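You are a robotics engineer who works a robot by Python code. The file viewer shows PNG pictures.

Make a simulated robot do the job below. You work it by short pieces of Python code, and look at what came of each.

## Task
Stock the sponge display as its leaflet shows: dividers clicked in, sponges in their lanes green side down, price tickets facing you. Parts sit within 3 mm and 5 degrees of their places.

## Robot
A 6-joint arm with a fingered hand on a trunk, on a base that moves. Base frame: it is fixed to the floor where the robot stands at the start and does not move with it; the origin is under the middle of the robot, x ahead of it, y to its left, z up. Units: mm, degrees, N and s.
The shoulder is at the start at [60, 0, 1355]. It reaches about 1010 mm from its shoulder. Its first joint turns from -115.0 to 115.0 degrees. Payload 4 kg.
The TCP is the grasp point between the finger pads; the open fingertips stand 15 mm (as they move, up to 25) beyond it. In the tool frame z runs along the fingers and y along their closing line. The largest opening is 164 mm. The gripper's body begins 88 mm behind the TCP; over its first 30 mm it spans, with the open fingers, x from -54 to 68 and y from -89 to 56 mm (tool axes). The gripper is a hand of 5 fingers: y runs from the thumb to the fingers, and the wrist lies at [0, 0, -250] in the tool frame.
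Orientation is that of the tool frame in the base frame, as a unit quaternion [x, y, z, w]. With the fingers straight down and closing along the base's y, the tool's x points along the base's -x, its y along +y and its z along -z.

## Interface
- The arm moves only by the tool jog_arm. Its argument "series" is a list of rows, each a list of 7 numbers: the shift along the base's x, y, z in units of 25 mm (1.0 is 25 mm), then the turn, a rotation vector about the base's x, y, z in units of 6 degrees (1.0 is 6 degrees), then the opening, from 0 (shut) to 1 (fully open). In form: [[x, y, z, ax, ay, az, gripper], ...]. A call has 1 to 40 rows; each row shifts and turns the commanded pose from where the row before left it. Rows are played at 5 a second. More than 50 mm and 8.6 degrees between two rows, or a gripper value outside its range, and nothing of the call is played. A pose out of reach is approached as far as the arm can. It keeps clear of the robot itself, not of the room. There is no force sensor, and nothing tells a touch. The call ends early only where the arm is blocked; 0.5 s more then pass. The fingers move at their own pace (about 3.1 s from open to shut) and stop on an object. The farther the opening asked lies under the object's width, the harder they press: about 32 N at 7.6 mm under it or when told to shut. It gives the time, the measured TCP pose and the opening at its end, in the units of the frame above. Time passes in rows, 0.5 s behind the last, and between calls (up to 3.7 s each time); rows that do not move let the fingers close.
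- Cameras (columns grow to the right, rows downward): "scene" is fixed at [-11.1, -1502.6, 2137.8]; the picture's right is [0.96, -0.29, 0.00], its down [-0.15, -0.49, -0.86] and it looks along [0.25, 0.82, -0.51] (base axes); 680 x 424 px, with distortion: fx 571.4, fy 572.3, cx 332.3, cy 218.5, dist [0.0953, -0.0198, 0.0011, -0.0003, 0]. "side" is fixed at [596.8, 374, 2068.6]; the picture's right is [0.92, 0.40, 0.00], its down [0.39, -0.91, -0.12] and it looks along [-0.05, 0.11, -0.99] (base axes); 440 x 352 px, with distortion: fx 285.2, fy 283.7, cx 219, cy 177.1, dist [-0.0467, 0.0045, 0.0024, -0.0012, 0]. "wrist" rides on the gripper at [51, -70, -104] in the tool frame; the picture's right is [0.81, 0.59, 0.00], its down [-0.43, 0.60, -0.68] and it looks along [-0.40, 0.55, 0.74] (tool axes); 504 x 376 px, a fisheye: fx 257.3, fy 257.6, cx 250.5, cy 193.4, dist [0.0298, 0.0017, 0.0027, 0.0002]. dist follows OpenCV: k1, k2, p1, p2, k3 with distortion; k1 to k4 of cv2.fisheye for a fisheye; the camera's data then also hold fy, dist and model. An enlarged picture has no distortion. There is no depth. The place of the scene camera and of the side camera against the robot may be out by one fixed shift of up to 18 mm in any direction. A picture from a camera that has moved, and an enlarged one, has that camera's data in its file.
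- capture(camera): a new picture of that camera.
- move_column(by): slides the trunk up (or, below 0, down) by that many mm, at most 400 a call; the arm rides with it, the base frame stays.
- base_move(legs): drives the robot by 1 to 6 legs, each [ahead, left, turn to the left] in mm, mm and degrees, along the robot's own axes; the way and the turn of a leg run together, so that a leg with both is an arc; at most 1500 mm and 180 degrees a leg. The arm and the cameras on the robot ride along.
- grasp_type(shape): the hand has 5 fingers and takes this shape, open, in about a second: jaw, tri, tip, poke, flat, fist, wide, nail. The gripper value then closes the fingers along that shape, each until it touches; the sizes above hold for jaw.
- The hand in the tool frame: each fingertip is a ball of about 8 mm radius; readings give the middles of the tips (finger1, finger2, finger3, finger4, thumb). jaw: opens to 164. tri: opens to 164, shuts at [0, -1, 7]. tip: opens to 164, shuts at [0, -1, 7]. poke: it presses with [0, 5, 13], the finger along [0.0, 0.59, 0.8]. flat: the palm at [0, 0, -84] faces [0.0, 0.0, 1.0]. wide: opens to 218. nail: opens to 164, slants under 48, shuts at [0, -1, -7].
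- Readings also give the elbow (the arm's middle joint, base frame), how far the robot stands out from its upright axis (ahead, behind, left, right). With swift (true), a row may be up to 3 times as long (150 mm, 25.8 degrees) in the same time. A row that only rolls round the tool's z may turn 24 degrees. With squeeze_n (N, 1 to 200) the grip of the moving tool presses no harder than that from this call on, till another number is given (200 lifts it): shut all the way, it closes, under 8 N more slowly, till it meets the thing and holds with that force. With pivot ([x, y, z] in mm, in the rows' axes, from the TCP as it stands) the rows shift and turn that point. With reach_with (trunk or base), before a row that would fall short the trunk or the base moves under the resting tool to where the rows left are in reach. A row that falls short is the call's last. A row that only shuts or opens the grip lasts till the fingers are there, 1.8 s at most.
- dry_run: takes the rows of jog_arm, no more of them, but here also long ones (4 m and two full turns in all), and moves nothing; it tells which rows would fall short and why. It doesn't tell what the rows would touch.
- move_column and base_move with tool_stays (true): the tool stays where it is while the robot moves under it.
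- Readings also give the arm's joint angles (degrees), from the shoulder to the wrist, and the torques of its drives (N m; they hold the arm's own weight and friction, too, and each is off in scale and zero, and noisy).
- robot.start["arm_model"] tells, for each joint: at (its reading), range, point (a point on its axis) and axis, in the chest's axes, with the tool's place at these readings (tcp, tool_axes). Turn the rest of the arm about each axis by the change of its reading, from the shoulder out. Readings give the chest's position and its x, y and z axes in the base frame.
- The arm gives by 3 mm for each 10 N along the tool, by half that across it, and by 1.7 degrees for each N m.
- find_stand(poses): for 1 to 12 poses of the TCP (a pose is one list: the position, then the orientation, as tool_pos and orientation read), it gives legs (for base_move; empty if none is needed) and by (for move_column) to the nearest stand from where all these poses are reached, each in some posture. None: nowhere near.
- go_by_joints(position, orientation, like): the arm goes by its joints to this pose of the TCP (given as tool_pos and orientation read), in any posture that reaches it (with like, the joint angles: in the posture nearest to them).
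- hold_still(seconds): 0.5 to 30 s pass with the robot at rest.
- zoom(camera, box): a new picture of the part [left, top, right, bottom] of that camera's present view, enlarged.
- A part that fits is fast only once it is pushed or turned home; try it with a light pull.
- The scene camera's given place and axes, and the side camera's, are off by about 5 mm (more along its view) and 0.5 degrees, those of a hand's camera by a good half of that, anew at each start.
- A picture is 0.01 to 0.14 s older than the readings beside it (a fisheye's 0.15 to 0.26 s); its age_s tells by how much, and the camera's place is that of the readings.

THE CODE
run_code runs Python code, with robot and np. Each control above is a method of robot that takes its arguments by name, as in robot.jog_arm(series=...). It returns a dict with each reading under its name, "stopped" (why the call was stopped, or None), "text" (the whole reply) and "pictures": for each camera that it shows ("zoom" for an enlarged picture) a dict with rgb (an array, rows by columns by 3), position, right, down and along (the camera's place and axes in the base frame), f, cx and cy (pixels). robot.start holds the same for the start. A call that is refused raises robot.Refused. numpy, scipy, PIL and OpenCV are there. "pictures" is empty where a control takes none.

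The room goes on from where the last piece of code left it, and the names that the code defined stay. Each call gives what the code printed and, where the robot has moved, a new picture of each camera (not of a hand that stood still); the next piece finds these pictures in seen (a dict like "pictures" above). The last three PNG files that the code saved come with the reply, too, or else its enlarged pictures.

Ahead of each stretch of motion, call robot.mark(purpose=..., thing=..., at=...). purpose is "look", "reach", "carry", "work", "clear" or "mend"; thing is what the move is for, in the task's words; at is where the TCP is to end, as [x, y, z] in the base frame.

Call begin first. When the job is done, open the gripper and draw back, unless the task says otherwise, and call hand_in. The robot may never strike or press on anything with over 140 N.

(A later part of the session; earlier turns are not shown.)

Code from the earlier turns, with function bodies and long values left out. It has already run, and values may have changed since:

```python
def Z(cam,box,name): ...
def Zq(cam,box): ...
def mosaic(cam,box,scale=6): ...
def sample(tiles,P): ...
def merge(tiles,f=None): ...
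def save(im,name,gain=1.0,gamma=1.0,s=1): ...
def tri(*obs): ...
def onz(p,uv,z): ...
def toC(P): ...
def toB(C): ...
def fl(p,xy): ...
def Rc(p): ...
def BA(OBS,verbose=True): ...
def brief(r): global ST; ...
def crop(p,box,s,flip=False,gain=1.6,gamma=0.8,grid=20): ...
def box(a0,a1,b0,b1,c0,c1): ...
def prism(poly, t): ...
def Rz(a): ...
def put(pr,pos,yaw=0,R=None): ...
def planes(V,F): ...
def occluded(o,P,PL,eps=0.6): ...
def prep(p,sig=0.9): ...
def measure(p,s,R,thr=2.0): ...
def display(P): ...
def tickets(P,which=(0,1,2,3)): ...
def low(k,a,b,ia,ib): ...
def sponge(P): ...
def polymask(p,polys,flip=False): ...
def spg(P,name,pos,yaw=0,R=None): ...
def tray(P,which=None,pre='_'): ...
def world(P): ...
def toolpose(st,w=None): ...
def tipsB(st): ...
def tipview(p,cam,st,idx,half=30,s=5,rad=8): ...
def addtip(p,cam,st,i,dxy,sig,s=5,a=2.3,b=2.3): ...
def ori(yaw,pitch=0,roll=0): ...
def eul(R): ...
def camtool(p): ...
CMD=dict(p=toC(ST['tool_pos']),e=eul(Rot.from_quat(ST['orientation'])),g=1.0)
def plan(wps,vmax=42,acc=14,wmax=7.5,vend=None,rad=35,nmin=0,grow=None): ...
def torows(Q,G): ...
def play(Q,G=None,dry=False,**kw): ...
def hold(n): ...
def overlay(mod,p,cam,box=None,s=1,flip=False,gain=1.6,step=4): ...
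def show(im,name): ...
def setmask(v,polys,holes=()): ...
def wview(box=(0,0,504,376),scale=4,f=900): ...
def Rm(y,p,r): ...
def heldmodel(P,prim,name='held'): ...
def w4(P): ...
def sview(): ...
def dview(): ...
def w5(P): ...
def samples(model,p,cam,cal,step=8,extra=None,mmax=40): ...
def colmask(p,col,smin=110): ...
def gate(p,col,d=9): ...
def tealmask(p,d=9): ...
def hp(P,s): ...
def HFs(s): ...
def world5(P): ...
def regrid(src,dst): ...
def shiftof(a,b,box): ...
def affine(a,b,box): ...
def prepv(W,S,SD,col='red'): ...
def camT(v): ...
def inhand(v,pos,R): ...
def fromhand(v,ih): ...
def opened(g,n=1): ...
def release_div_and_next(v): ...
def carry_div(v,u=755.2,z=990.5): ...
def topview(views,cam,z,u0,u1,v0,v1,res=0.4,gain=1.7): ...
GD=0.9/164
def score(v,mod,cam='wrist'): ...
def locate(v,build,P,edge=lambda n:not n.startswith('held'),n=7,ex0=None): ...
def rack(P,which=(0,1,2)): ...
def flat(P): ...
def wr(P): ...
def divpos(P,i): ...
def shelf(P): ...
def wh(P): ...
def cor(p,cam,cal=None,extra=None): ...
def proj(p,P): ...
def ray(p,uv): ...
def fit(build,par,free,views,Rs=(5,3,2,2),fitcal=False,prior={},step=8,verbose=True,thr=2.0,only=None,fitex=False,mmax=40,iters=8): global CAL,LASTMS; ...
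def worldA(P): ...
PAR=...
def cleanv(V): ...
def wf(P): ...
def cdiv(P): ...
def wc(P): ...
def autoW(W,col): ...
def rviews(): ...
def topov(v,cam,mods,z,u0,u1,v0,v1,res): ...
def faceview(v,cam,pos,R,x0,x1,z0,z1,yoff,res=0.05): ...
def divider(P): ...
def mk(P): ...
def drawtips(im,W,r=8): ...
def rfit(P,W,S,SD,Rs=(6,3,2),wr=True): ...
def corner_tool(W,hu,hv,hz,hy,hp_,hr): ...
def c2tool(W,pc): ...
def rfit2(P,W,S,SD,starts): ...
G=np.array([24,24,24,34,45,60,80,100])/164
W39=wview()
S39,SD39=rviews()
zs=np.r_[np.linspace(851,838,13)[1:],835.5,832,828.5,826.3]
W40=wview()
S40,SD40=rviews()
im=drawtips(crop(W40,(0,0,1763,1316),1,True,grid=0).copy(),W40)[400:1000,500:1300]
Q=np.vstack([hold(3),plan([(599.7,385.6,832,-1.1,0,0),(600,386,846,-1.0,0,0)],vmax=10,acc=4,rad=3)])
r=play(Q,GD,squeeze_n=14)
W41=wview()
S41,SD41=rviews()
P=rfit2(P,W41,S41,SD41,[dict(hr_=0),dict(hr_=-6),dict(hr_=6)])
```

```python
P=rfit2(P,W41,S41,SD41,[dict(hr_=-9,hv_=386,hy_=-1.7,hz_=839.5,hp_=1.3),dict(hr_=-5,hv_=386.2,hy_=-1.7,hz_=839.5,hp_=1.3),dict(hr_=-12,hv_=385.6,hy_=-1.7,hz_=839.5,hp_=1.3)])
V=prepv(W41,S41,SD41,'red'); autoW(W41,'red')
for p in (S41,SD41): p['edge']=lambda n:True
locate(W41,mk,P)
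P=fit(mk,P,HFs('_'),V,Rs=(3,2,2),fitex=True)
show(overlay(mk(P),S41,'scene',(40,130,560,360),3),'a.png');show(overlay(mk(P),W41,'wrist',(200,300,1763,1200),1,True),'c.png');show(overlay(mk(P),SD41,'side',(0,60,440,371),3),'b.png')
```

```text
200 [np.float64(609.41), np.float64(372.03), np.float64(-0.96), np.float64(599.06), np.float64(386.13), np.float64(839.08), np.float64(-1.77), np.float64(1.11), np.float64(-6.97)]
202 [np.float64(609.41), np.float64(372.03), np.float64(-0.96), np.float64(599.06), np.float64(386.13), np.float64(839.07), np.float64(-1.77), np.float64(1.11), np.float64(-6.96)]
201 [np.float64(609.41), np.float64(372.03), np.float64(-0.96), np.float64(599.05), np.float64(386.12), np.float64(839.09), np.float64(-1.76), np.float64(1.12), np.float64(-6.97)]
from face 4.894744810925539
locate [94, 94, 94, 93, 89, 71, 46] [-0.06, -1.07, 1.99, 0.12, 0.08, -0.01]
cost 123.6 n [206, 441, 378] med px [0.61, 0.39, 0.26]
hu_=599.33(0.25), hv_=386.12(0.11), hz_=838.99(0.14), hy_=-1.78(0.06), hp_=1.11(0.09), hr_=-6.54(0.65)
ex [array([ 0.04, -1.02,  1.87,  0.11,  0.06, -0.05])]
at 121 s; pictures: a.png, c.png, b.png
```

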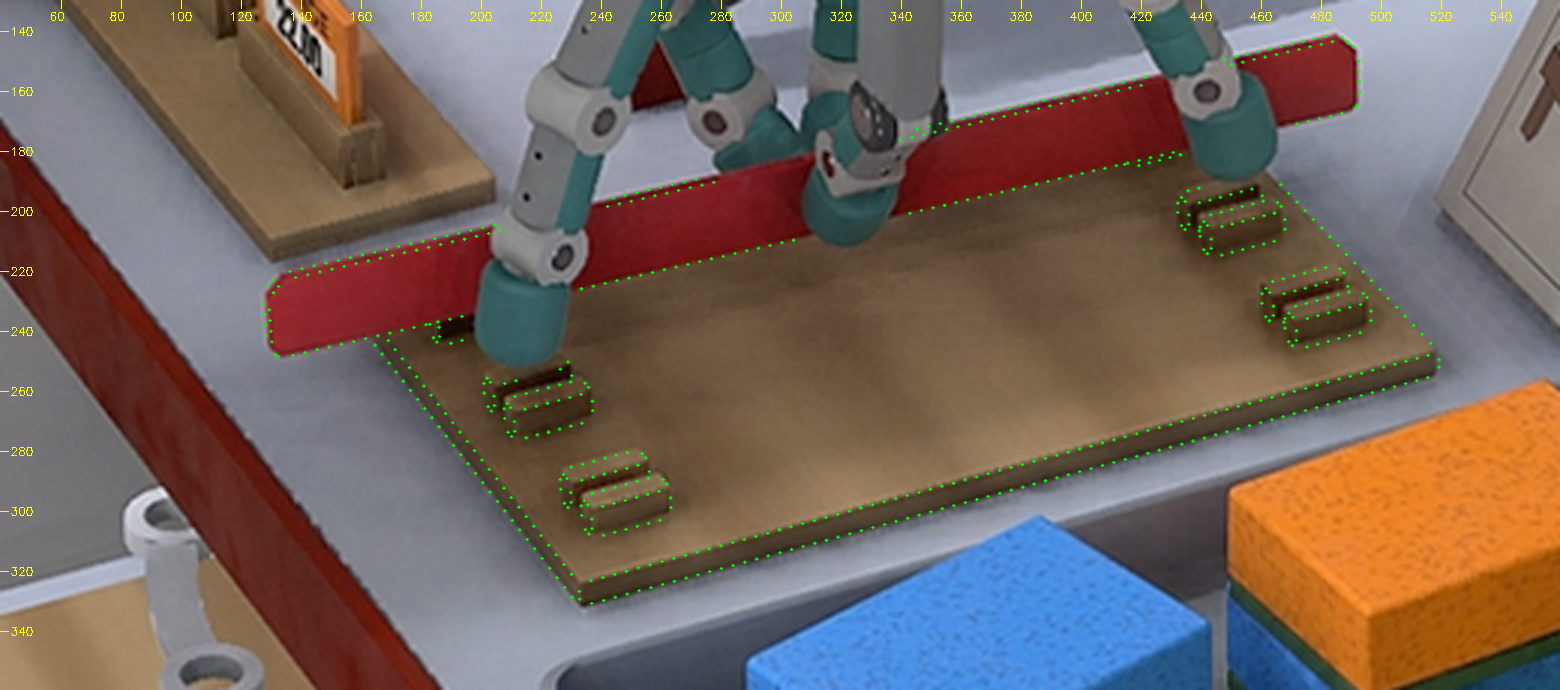

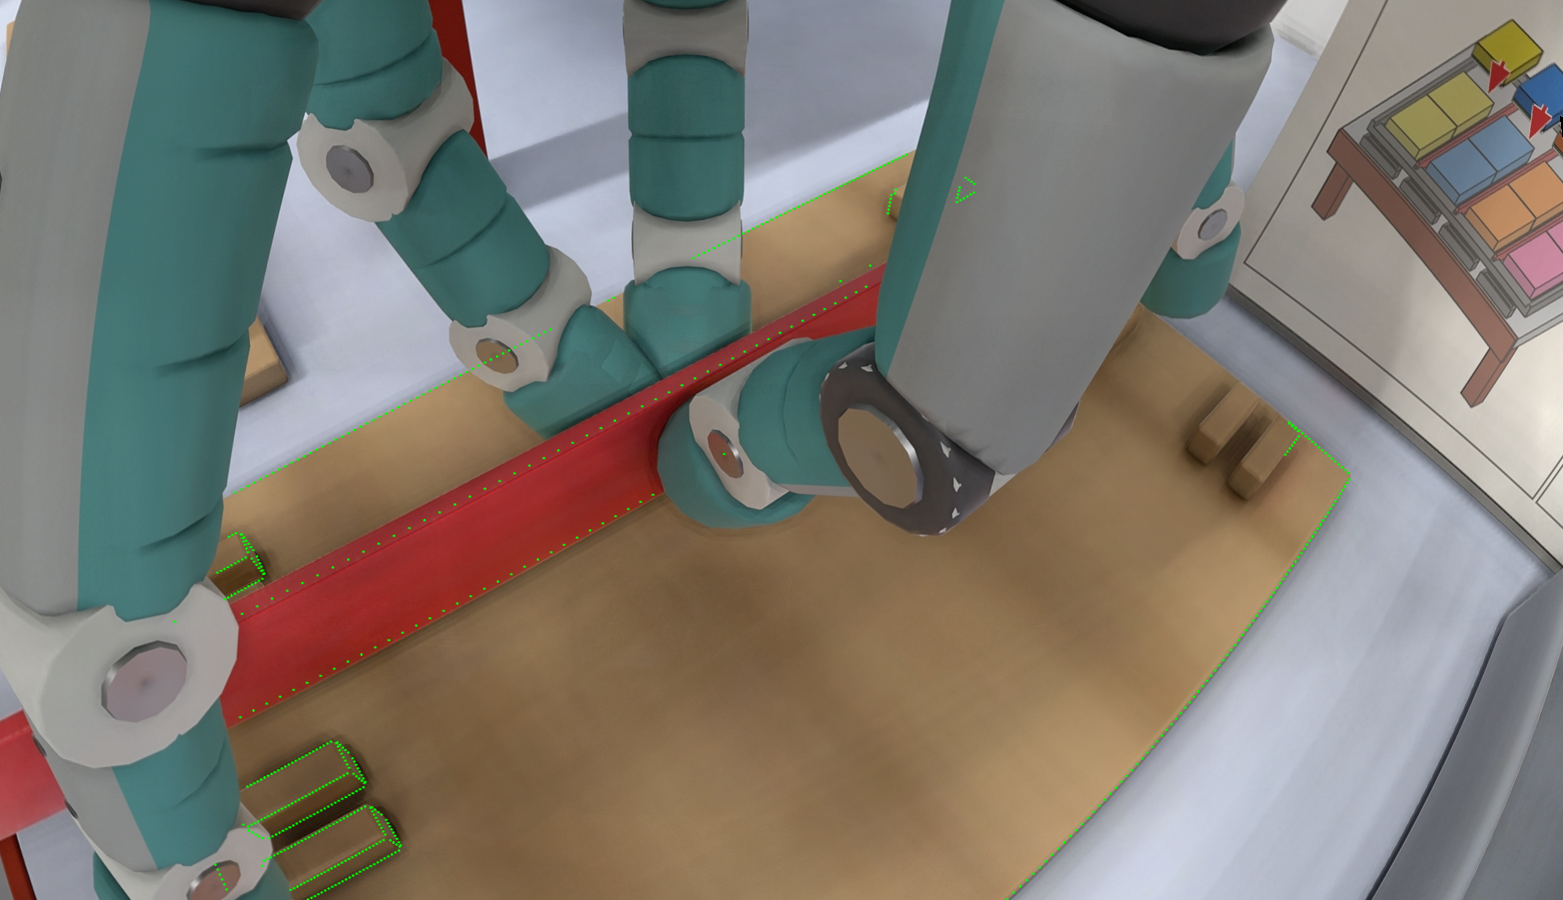

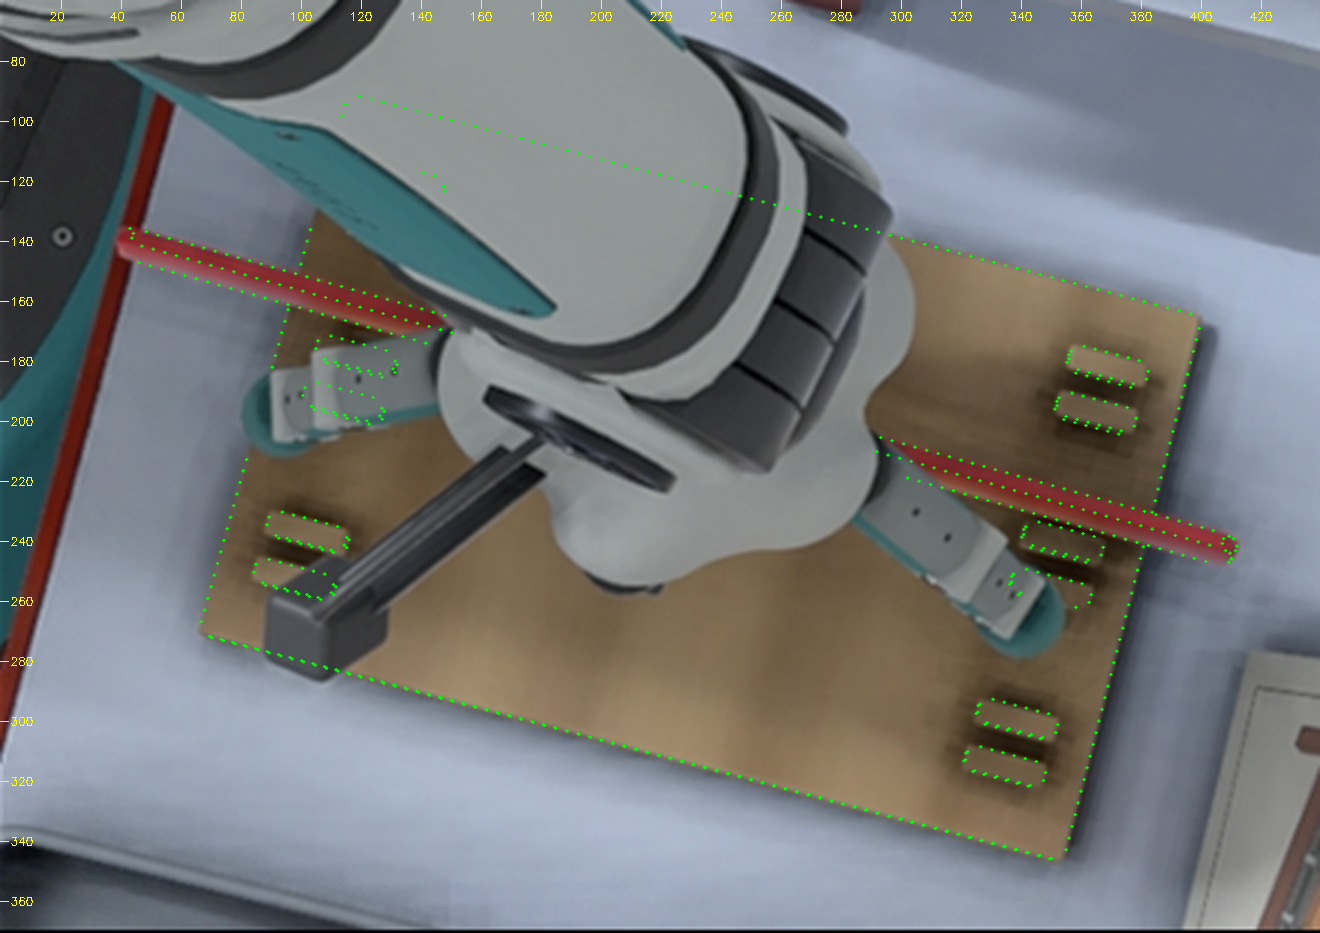

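```python
P41=dict(P)
robot.mark(purpose='carry',thing='middle divider',at=toB([754.7,660.6,993]).tolist())
Q=plan([(610,390,910,-0.8,0,0.5),(670,410,1025,-0.2,-0.4,2),(754.7,660.6,1030,0.6,-1.1,4.3),(754.7,660.6,993,0.6,-1.1,4.3)],vmax=36,acc=9,vend=6,rad=[50,70,30])
print(np.round(Q,1))
r=play(Q,GD)
W42=wview(); S42,SD42=sview(),dview()
V=prepv(W42,S42,SD42,'red')
P=dict(PAR); P.update(hu_=755.3,hv_=663.2,hz_=976.3,hy_=-0.17,hp_=0,hr_=-2.5)
def dfit(P,V,starts):
    res=[]
    for s in starts:
        Q=dict(P); Q.update(s); Q=fit(wh,Q,HFs('_'),V[1:],Rs=(4,3,2,2),verbose=False)
        m=wh(Q); res.append((score(V[1][0],m,'scene')+score(V[2][0],m,'side'),Q)); print(round(res[-1][0]),[round(float(Q[k]),2) for k in HFs('_')])
    P=max(res,key=lambda a:a[0])[1]; m=wh(P)
    show(overlay(m,V[1][0],'scene',None,2),'a.png');show(overlay(m,V[2][0],'side',None,2),'b.png');show(overlay(m,V[0][0],'wrist',None,1,True),'c.png')
    return P
P=dfit(P,V,[dict(),dict(hv_=661.2),dict(hv_=665.2),dict(hr_=-7),dict(hr_=2),dict(hy_=-1.2),dict(hy_=.8)])
print('target',divpos(PAR,1),PAR['dyaw'])
```

```text
[[ 601.1  386.4  852.8   -1.     0.     0.1]
 [ 603.5  387.4  868.1   -0.9    0.     0.2]
 [ 607.9  389.1  891.7   -0.9   -0.     0.4]
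 [ 618.1  392.7  922.3   -0.7   -0.1    0.7]
 [ 632.9  397.6  953.8   -0.6   -0.2    1.1]
 [ 649.2  404.6  984.1   -0.4   -0.3    1.5]
 [ 666.4  421.8 1009.    -0.2   -0.4    1.9]
 [ 682.1  449.7 1022.8   -0.1   -0.5    2.3]
 [ 694.4  482.3 1026.4    0.    -0.6    2.7]
 [ 705.7  515.6 1027.1    0.1   -0.7    3. ]
 [ 716.9  548.9 1027.8    0.2   -0.8    3.3]
 [ 728.2  582.2 1028.4    0.3   -0.9    3.6]
 [ 738.7  613.2 1029.1    0.4   -1.     3.9]
 [ 747.3  638.8 1029.2    0.5   -1.     4.1]
 [ 753.6  657.3 1021.9    0.6   -1.1    4.3]
 [ 754.7  660.6 1007.1    0.6   -1.1    4.3]
 [ 754.7  660.6  997.2    0.6   -1.1    4.3]
 [ 754.7  660.6  993.     0.6   -1.1    4.3]]
t 125.0 stop None C [754.8 659.3 990.6] rot(cart zyx) [0.41, -1.18, 4.38] open 0.0
 tips [[88.8, -29.6, 5.1], [7.3, 6.9, 8.5], [-4.9, 6.5, 7.4], [-89.8, -29.5, 5.5], [-0.5, -6.5, 5.2]]
 j [-25.6, 40.3, 0.0, 89.1, 5.1, 48.3, -77.1] tq [0.13, -25.96, 0.02, -9.8, 0.14, -0.07, -0.33] chest [42.2, 492.1, 1226.0]
 rows 18 cmd [754.7 660.6 993. ] [0.6, -1.1, 4.3] meas-cmd [ 0.1 -1.3 -2.4]
192 [754.81, 661.38, 975.39, 0.1, -0.2, -13.52]
190 [753.72, 661.27, 975.97, 0.09, -0.22, -2.5]
193 [754.82, 661.38, 975.39, 0.09, -0.2, -13.53]
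192 [754.82, 661.36, 975.4, 0.09, -0.2, -13.57]
190 [753.72, 661.28, 975.96, 0.09, -0.22, -2.47]
157 [755.0, 662.92, 975.0, -0.91, -0.73, -4.56]
149 [753.4, 663.0, 974.97, 1.19, 0.38, -3.97]
target [755.5 663.1 962. ] -0.17114104935060828
at 125 s; pictures: scene, wrist, side, a.png, b.png, c.png
```

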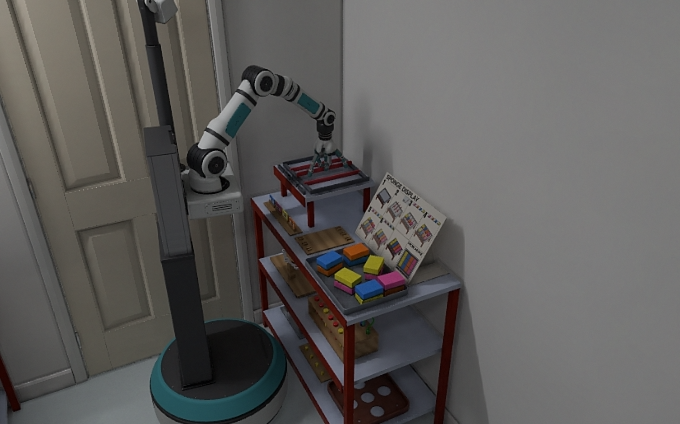

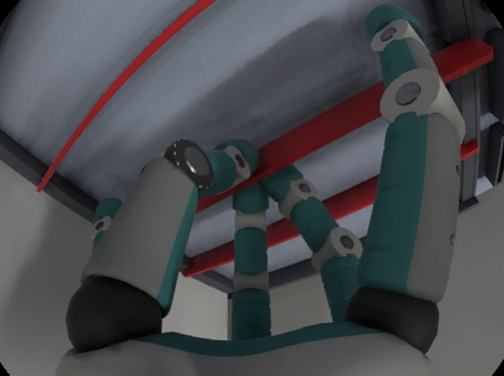

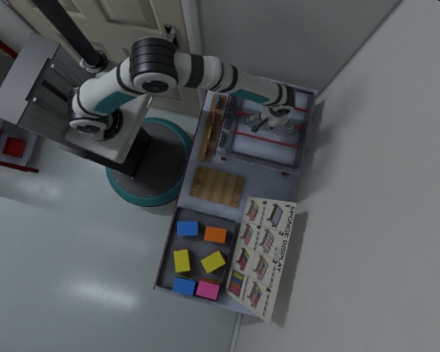

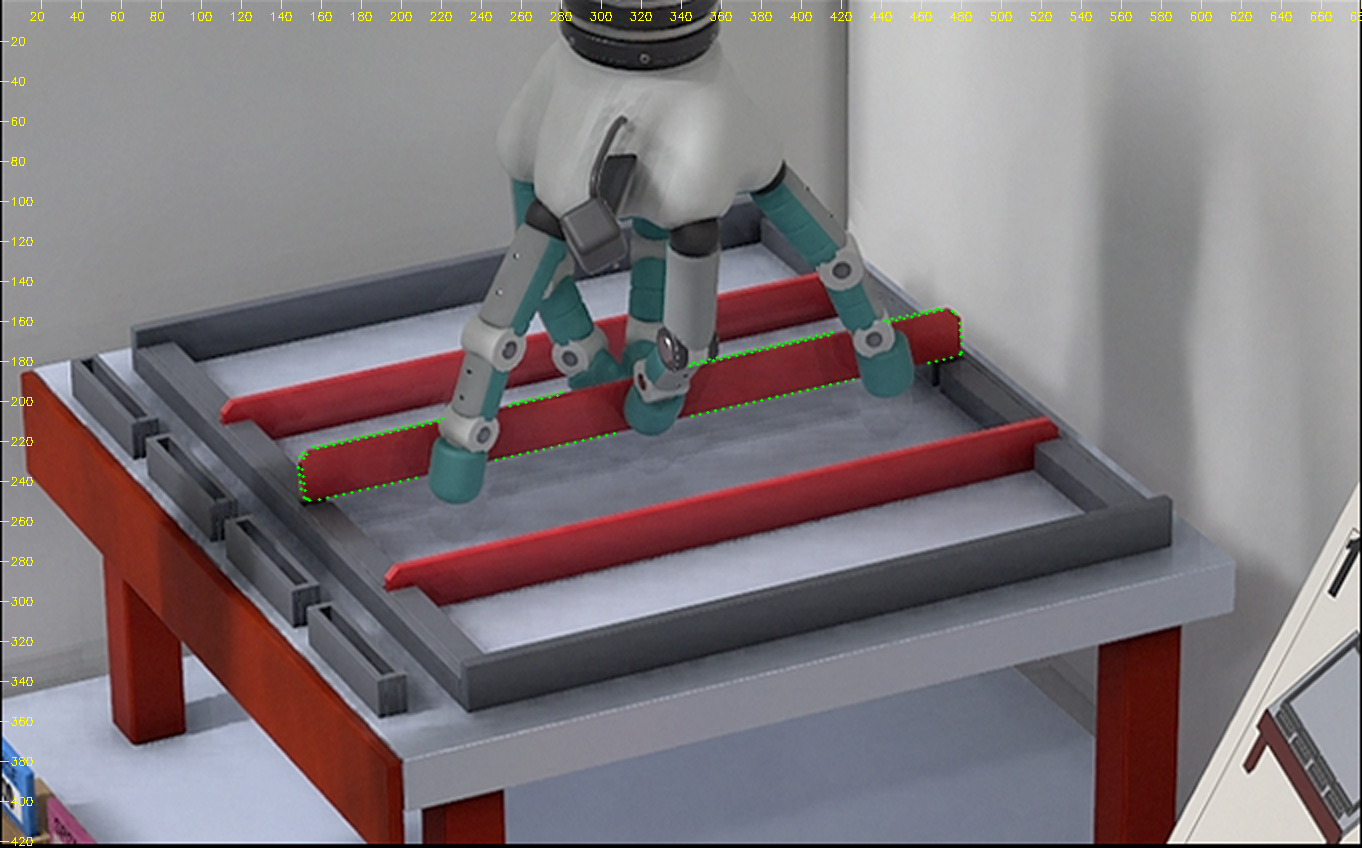

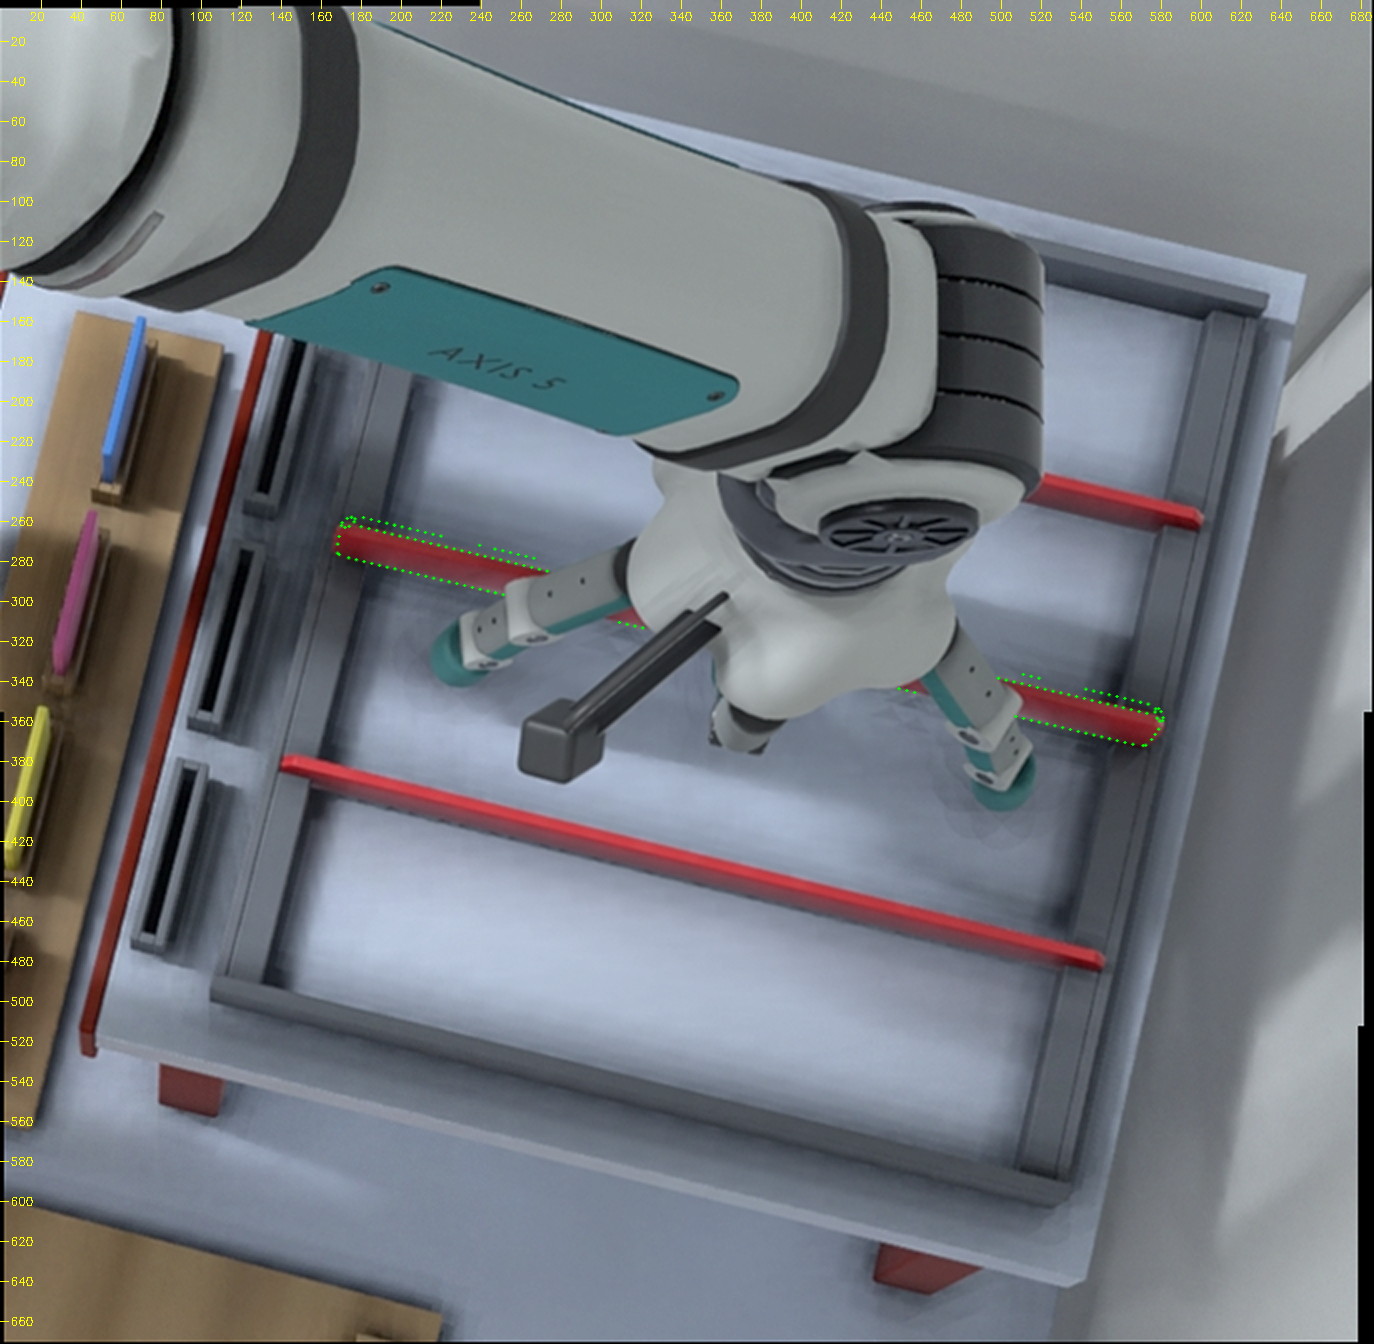

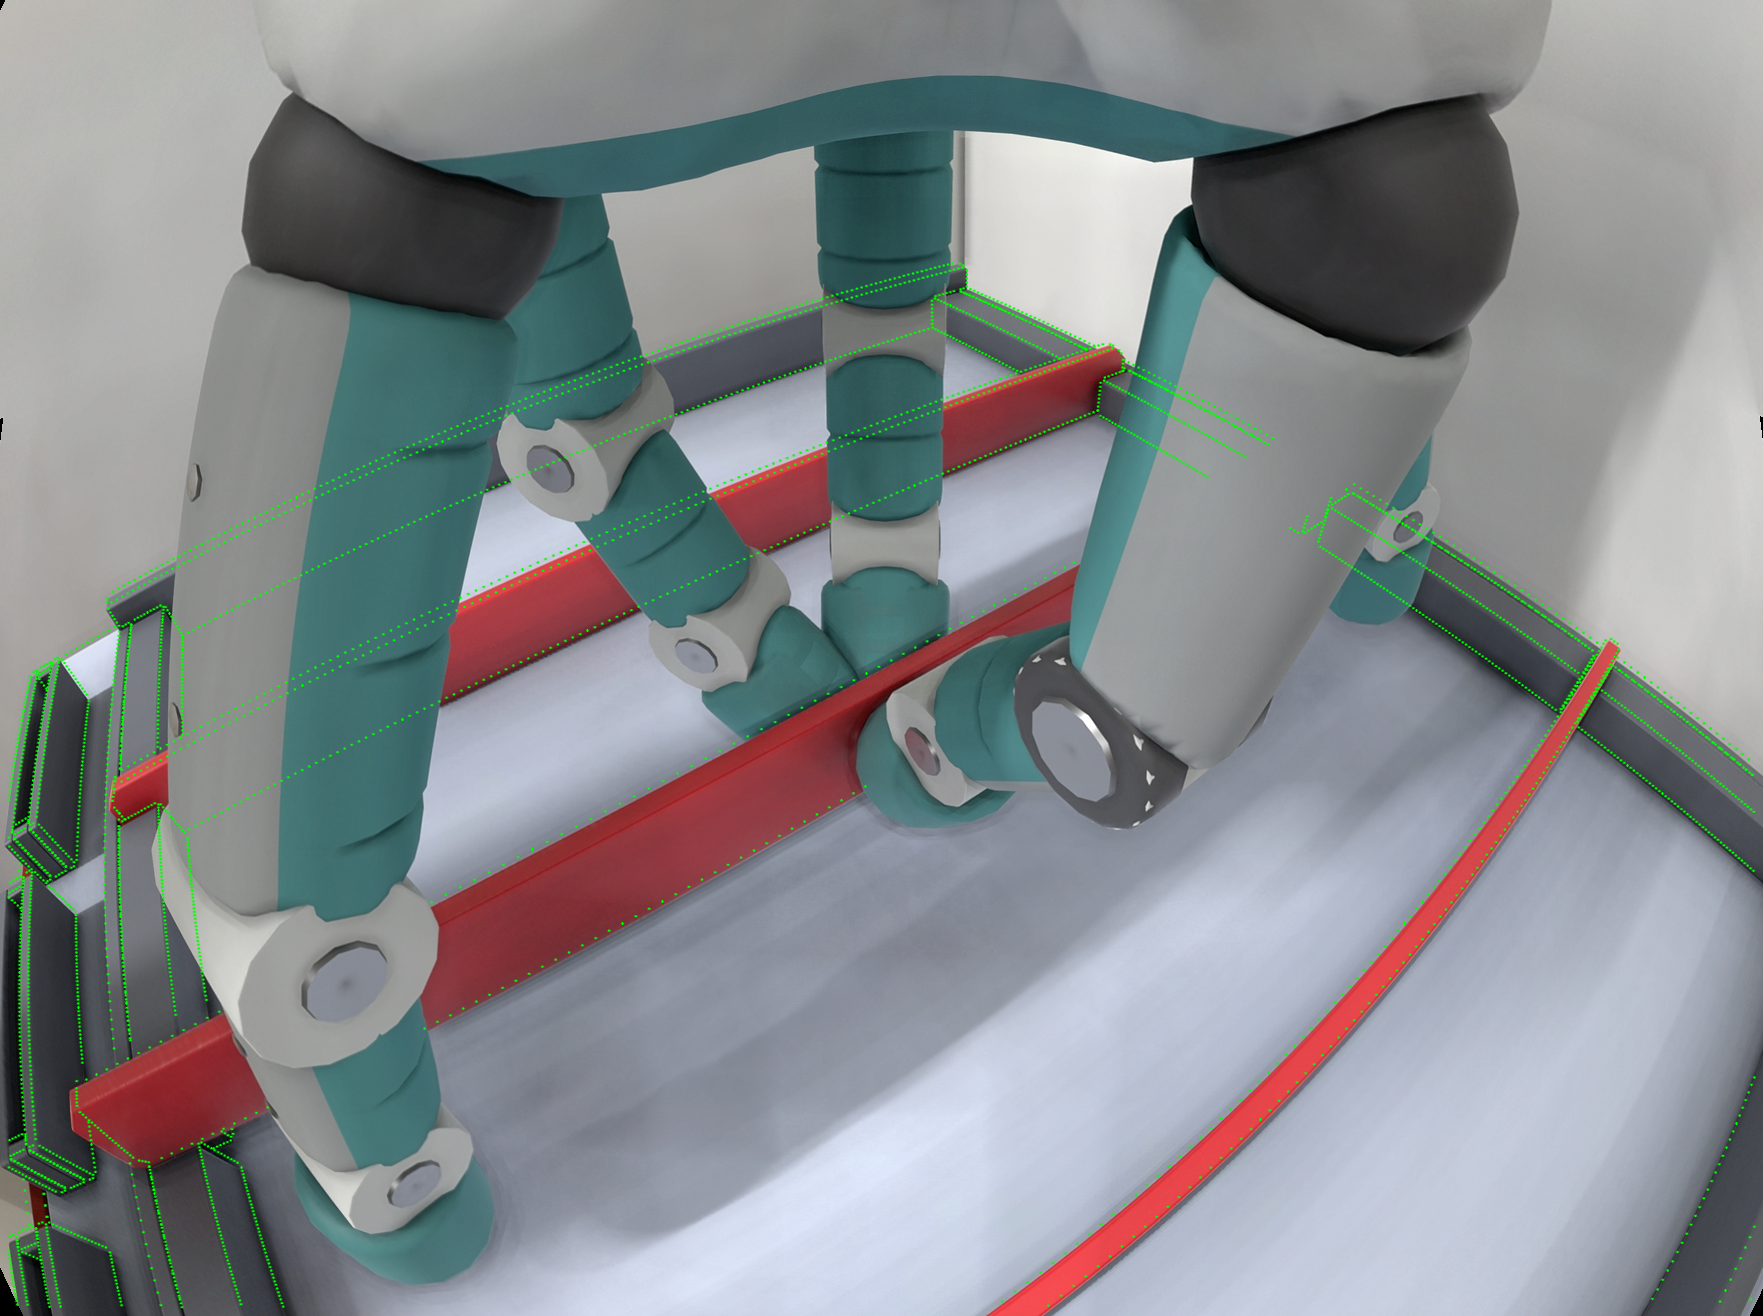

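```python
P=dfit(P,V,[dict(hu_=753.72,hv_=661.27,hz_=975.97,hy_=0.09,hp_=-0.22,hr_=-2.5)])
m=wh(P); show(np.vstack([overlay(m,SD42,'side',(140,230,330,330),6),overlay(m,SD42,'side',(430,300,620,400),6)]),'b.png')
```

```text
190 [753.72, 661.28, 975.97, 0.09, -0.21, -2.48]
at 125 s; pictures: a.png, c.png, b.png
```

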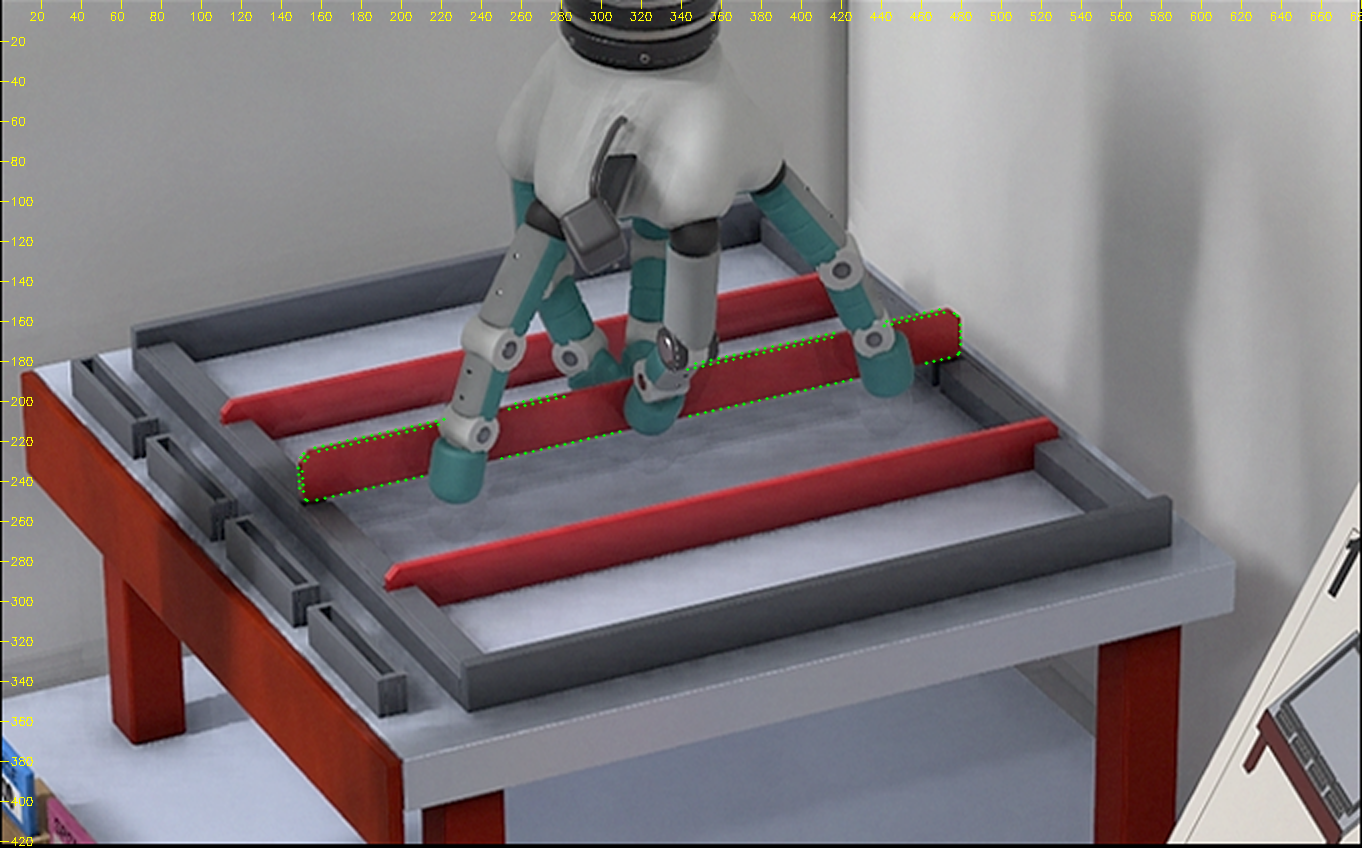

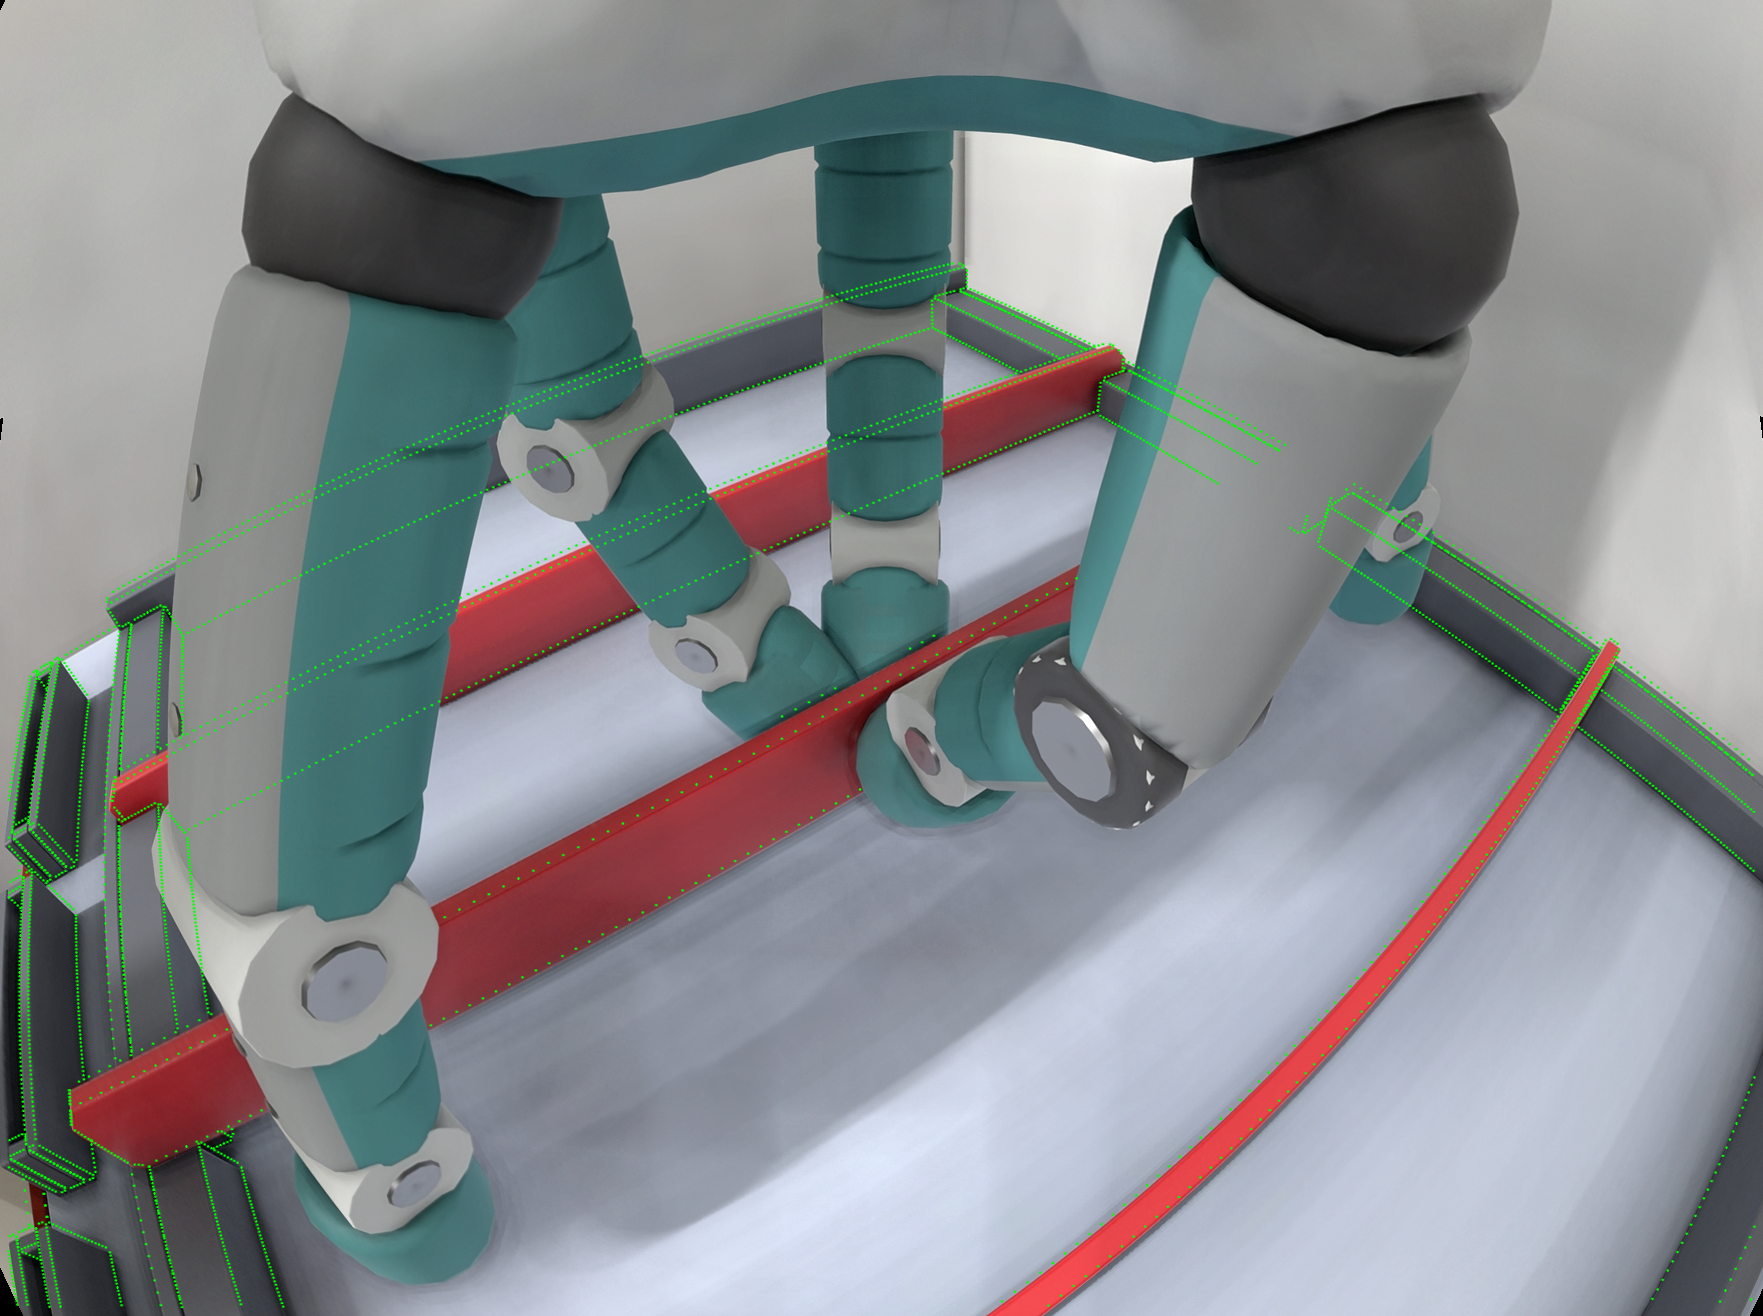

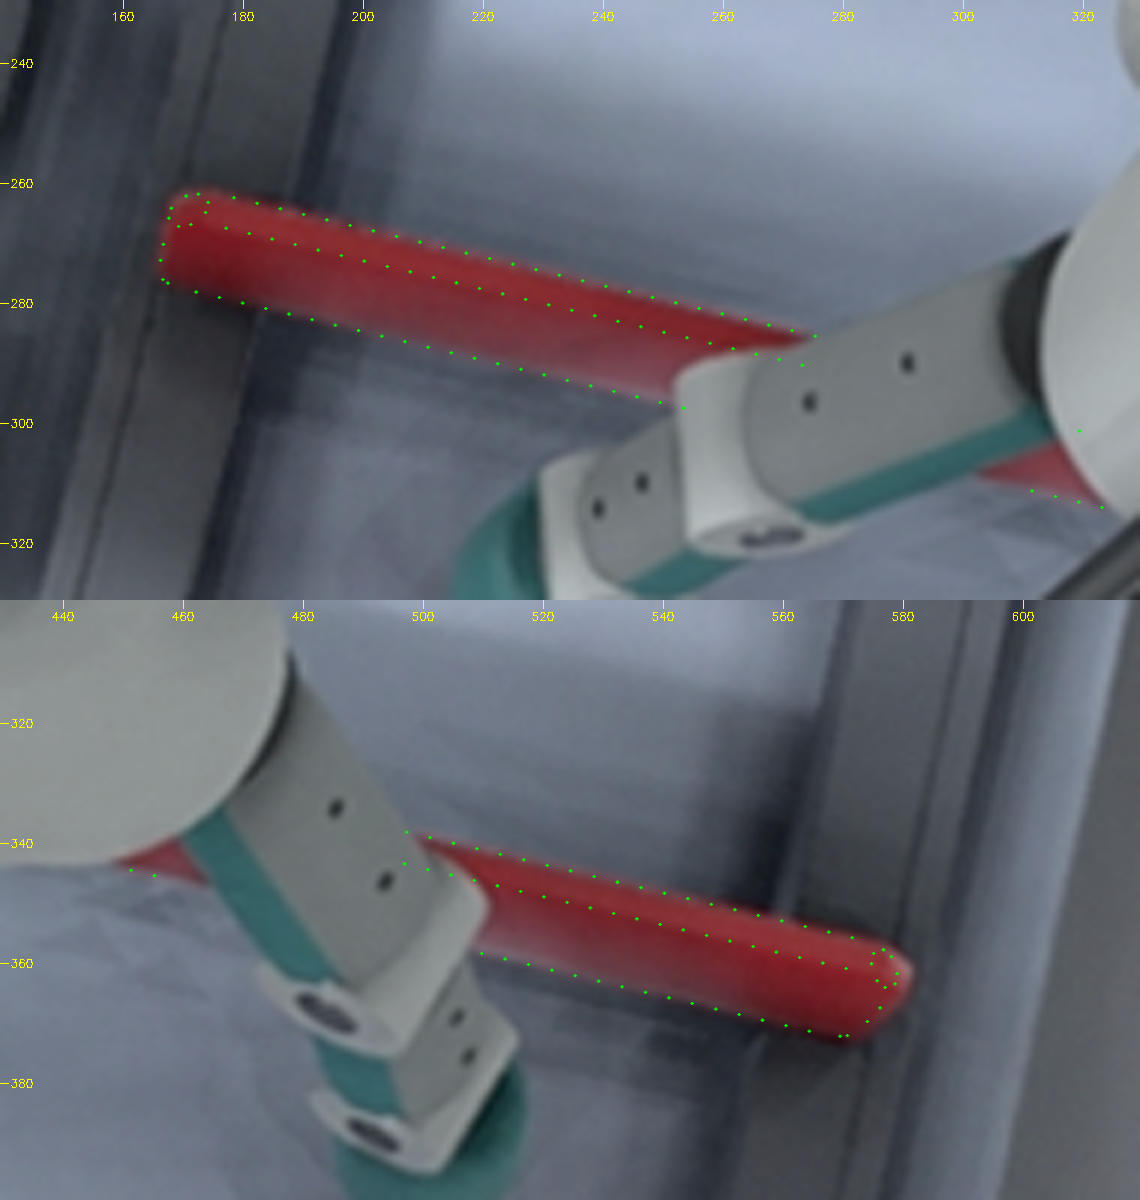

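```python
Q=plan([(755.8,662.3,991.4,0.33,-0.9,4.6)],nmin=2)
r=play(Q,GD)
W43=wview(); S43,SD43=sview(),dview(); V=prepv(W43,S43,SD43,'red')
P=dfit(P,V,[dict(hu_=755.3,hv_=662.9,hz_=974.4,hy_=-0.17,hp_=0,hr_=-2.2)])
m=wh(P); show(np.vstack([overlay(m,SD43,'side',(140,230,330,330),6),overlay(m,SD43,'side',(430,300,620,400),6)]),'b.png')
```

```text
t 125.9 stop None C [757.  660.1 990.8] rot(cart zyx) [0.31, -0.84, 4.53] open 0.3
 tips [[88.8, -29.6, 5.1], [7.1, 6.8, 7.3], [-4.9, 6.5, 7.4], [-89.8, -29.5, 5.5], [-0.5, -6.5, 5.2]]
 j [-25.6, 40.7, 0.0, 88.5, 5.6, 48.6, -77.5] tq [-0.19, -25.32, 0.26, -9.71, 0.12, -0.01, -0.34] chest [42.2, 492.0, 1226.0]
 rows 2 cmd [755.8 662.3 991.4] [0.33, -0.9, 4.6] meas-cmd [ 1.2 -2.2 -0.6]
195 [755.59, 662.46, 975.41, -0.19, 0.2, -2.35]
at 126 s; pictures: scene, wrist, side, a.png, c.png, b.png
```

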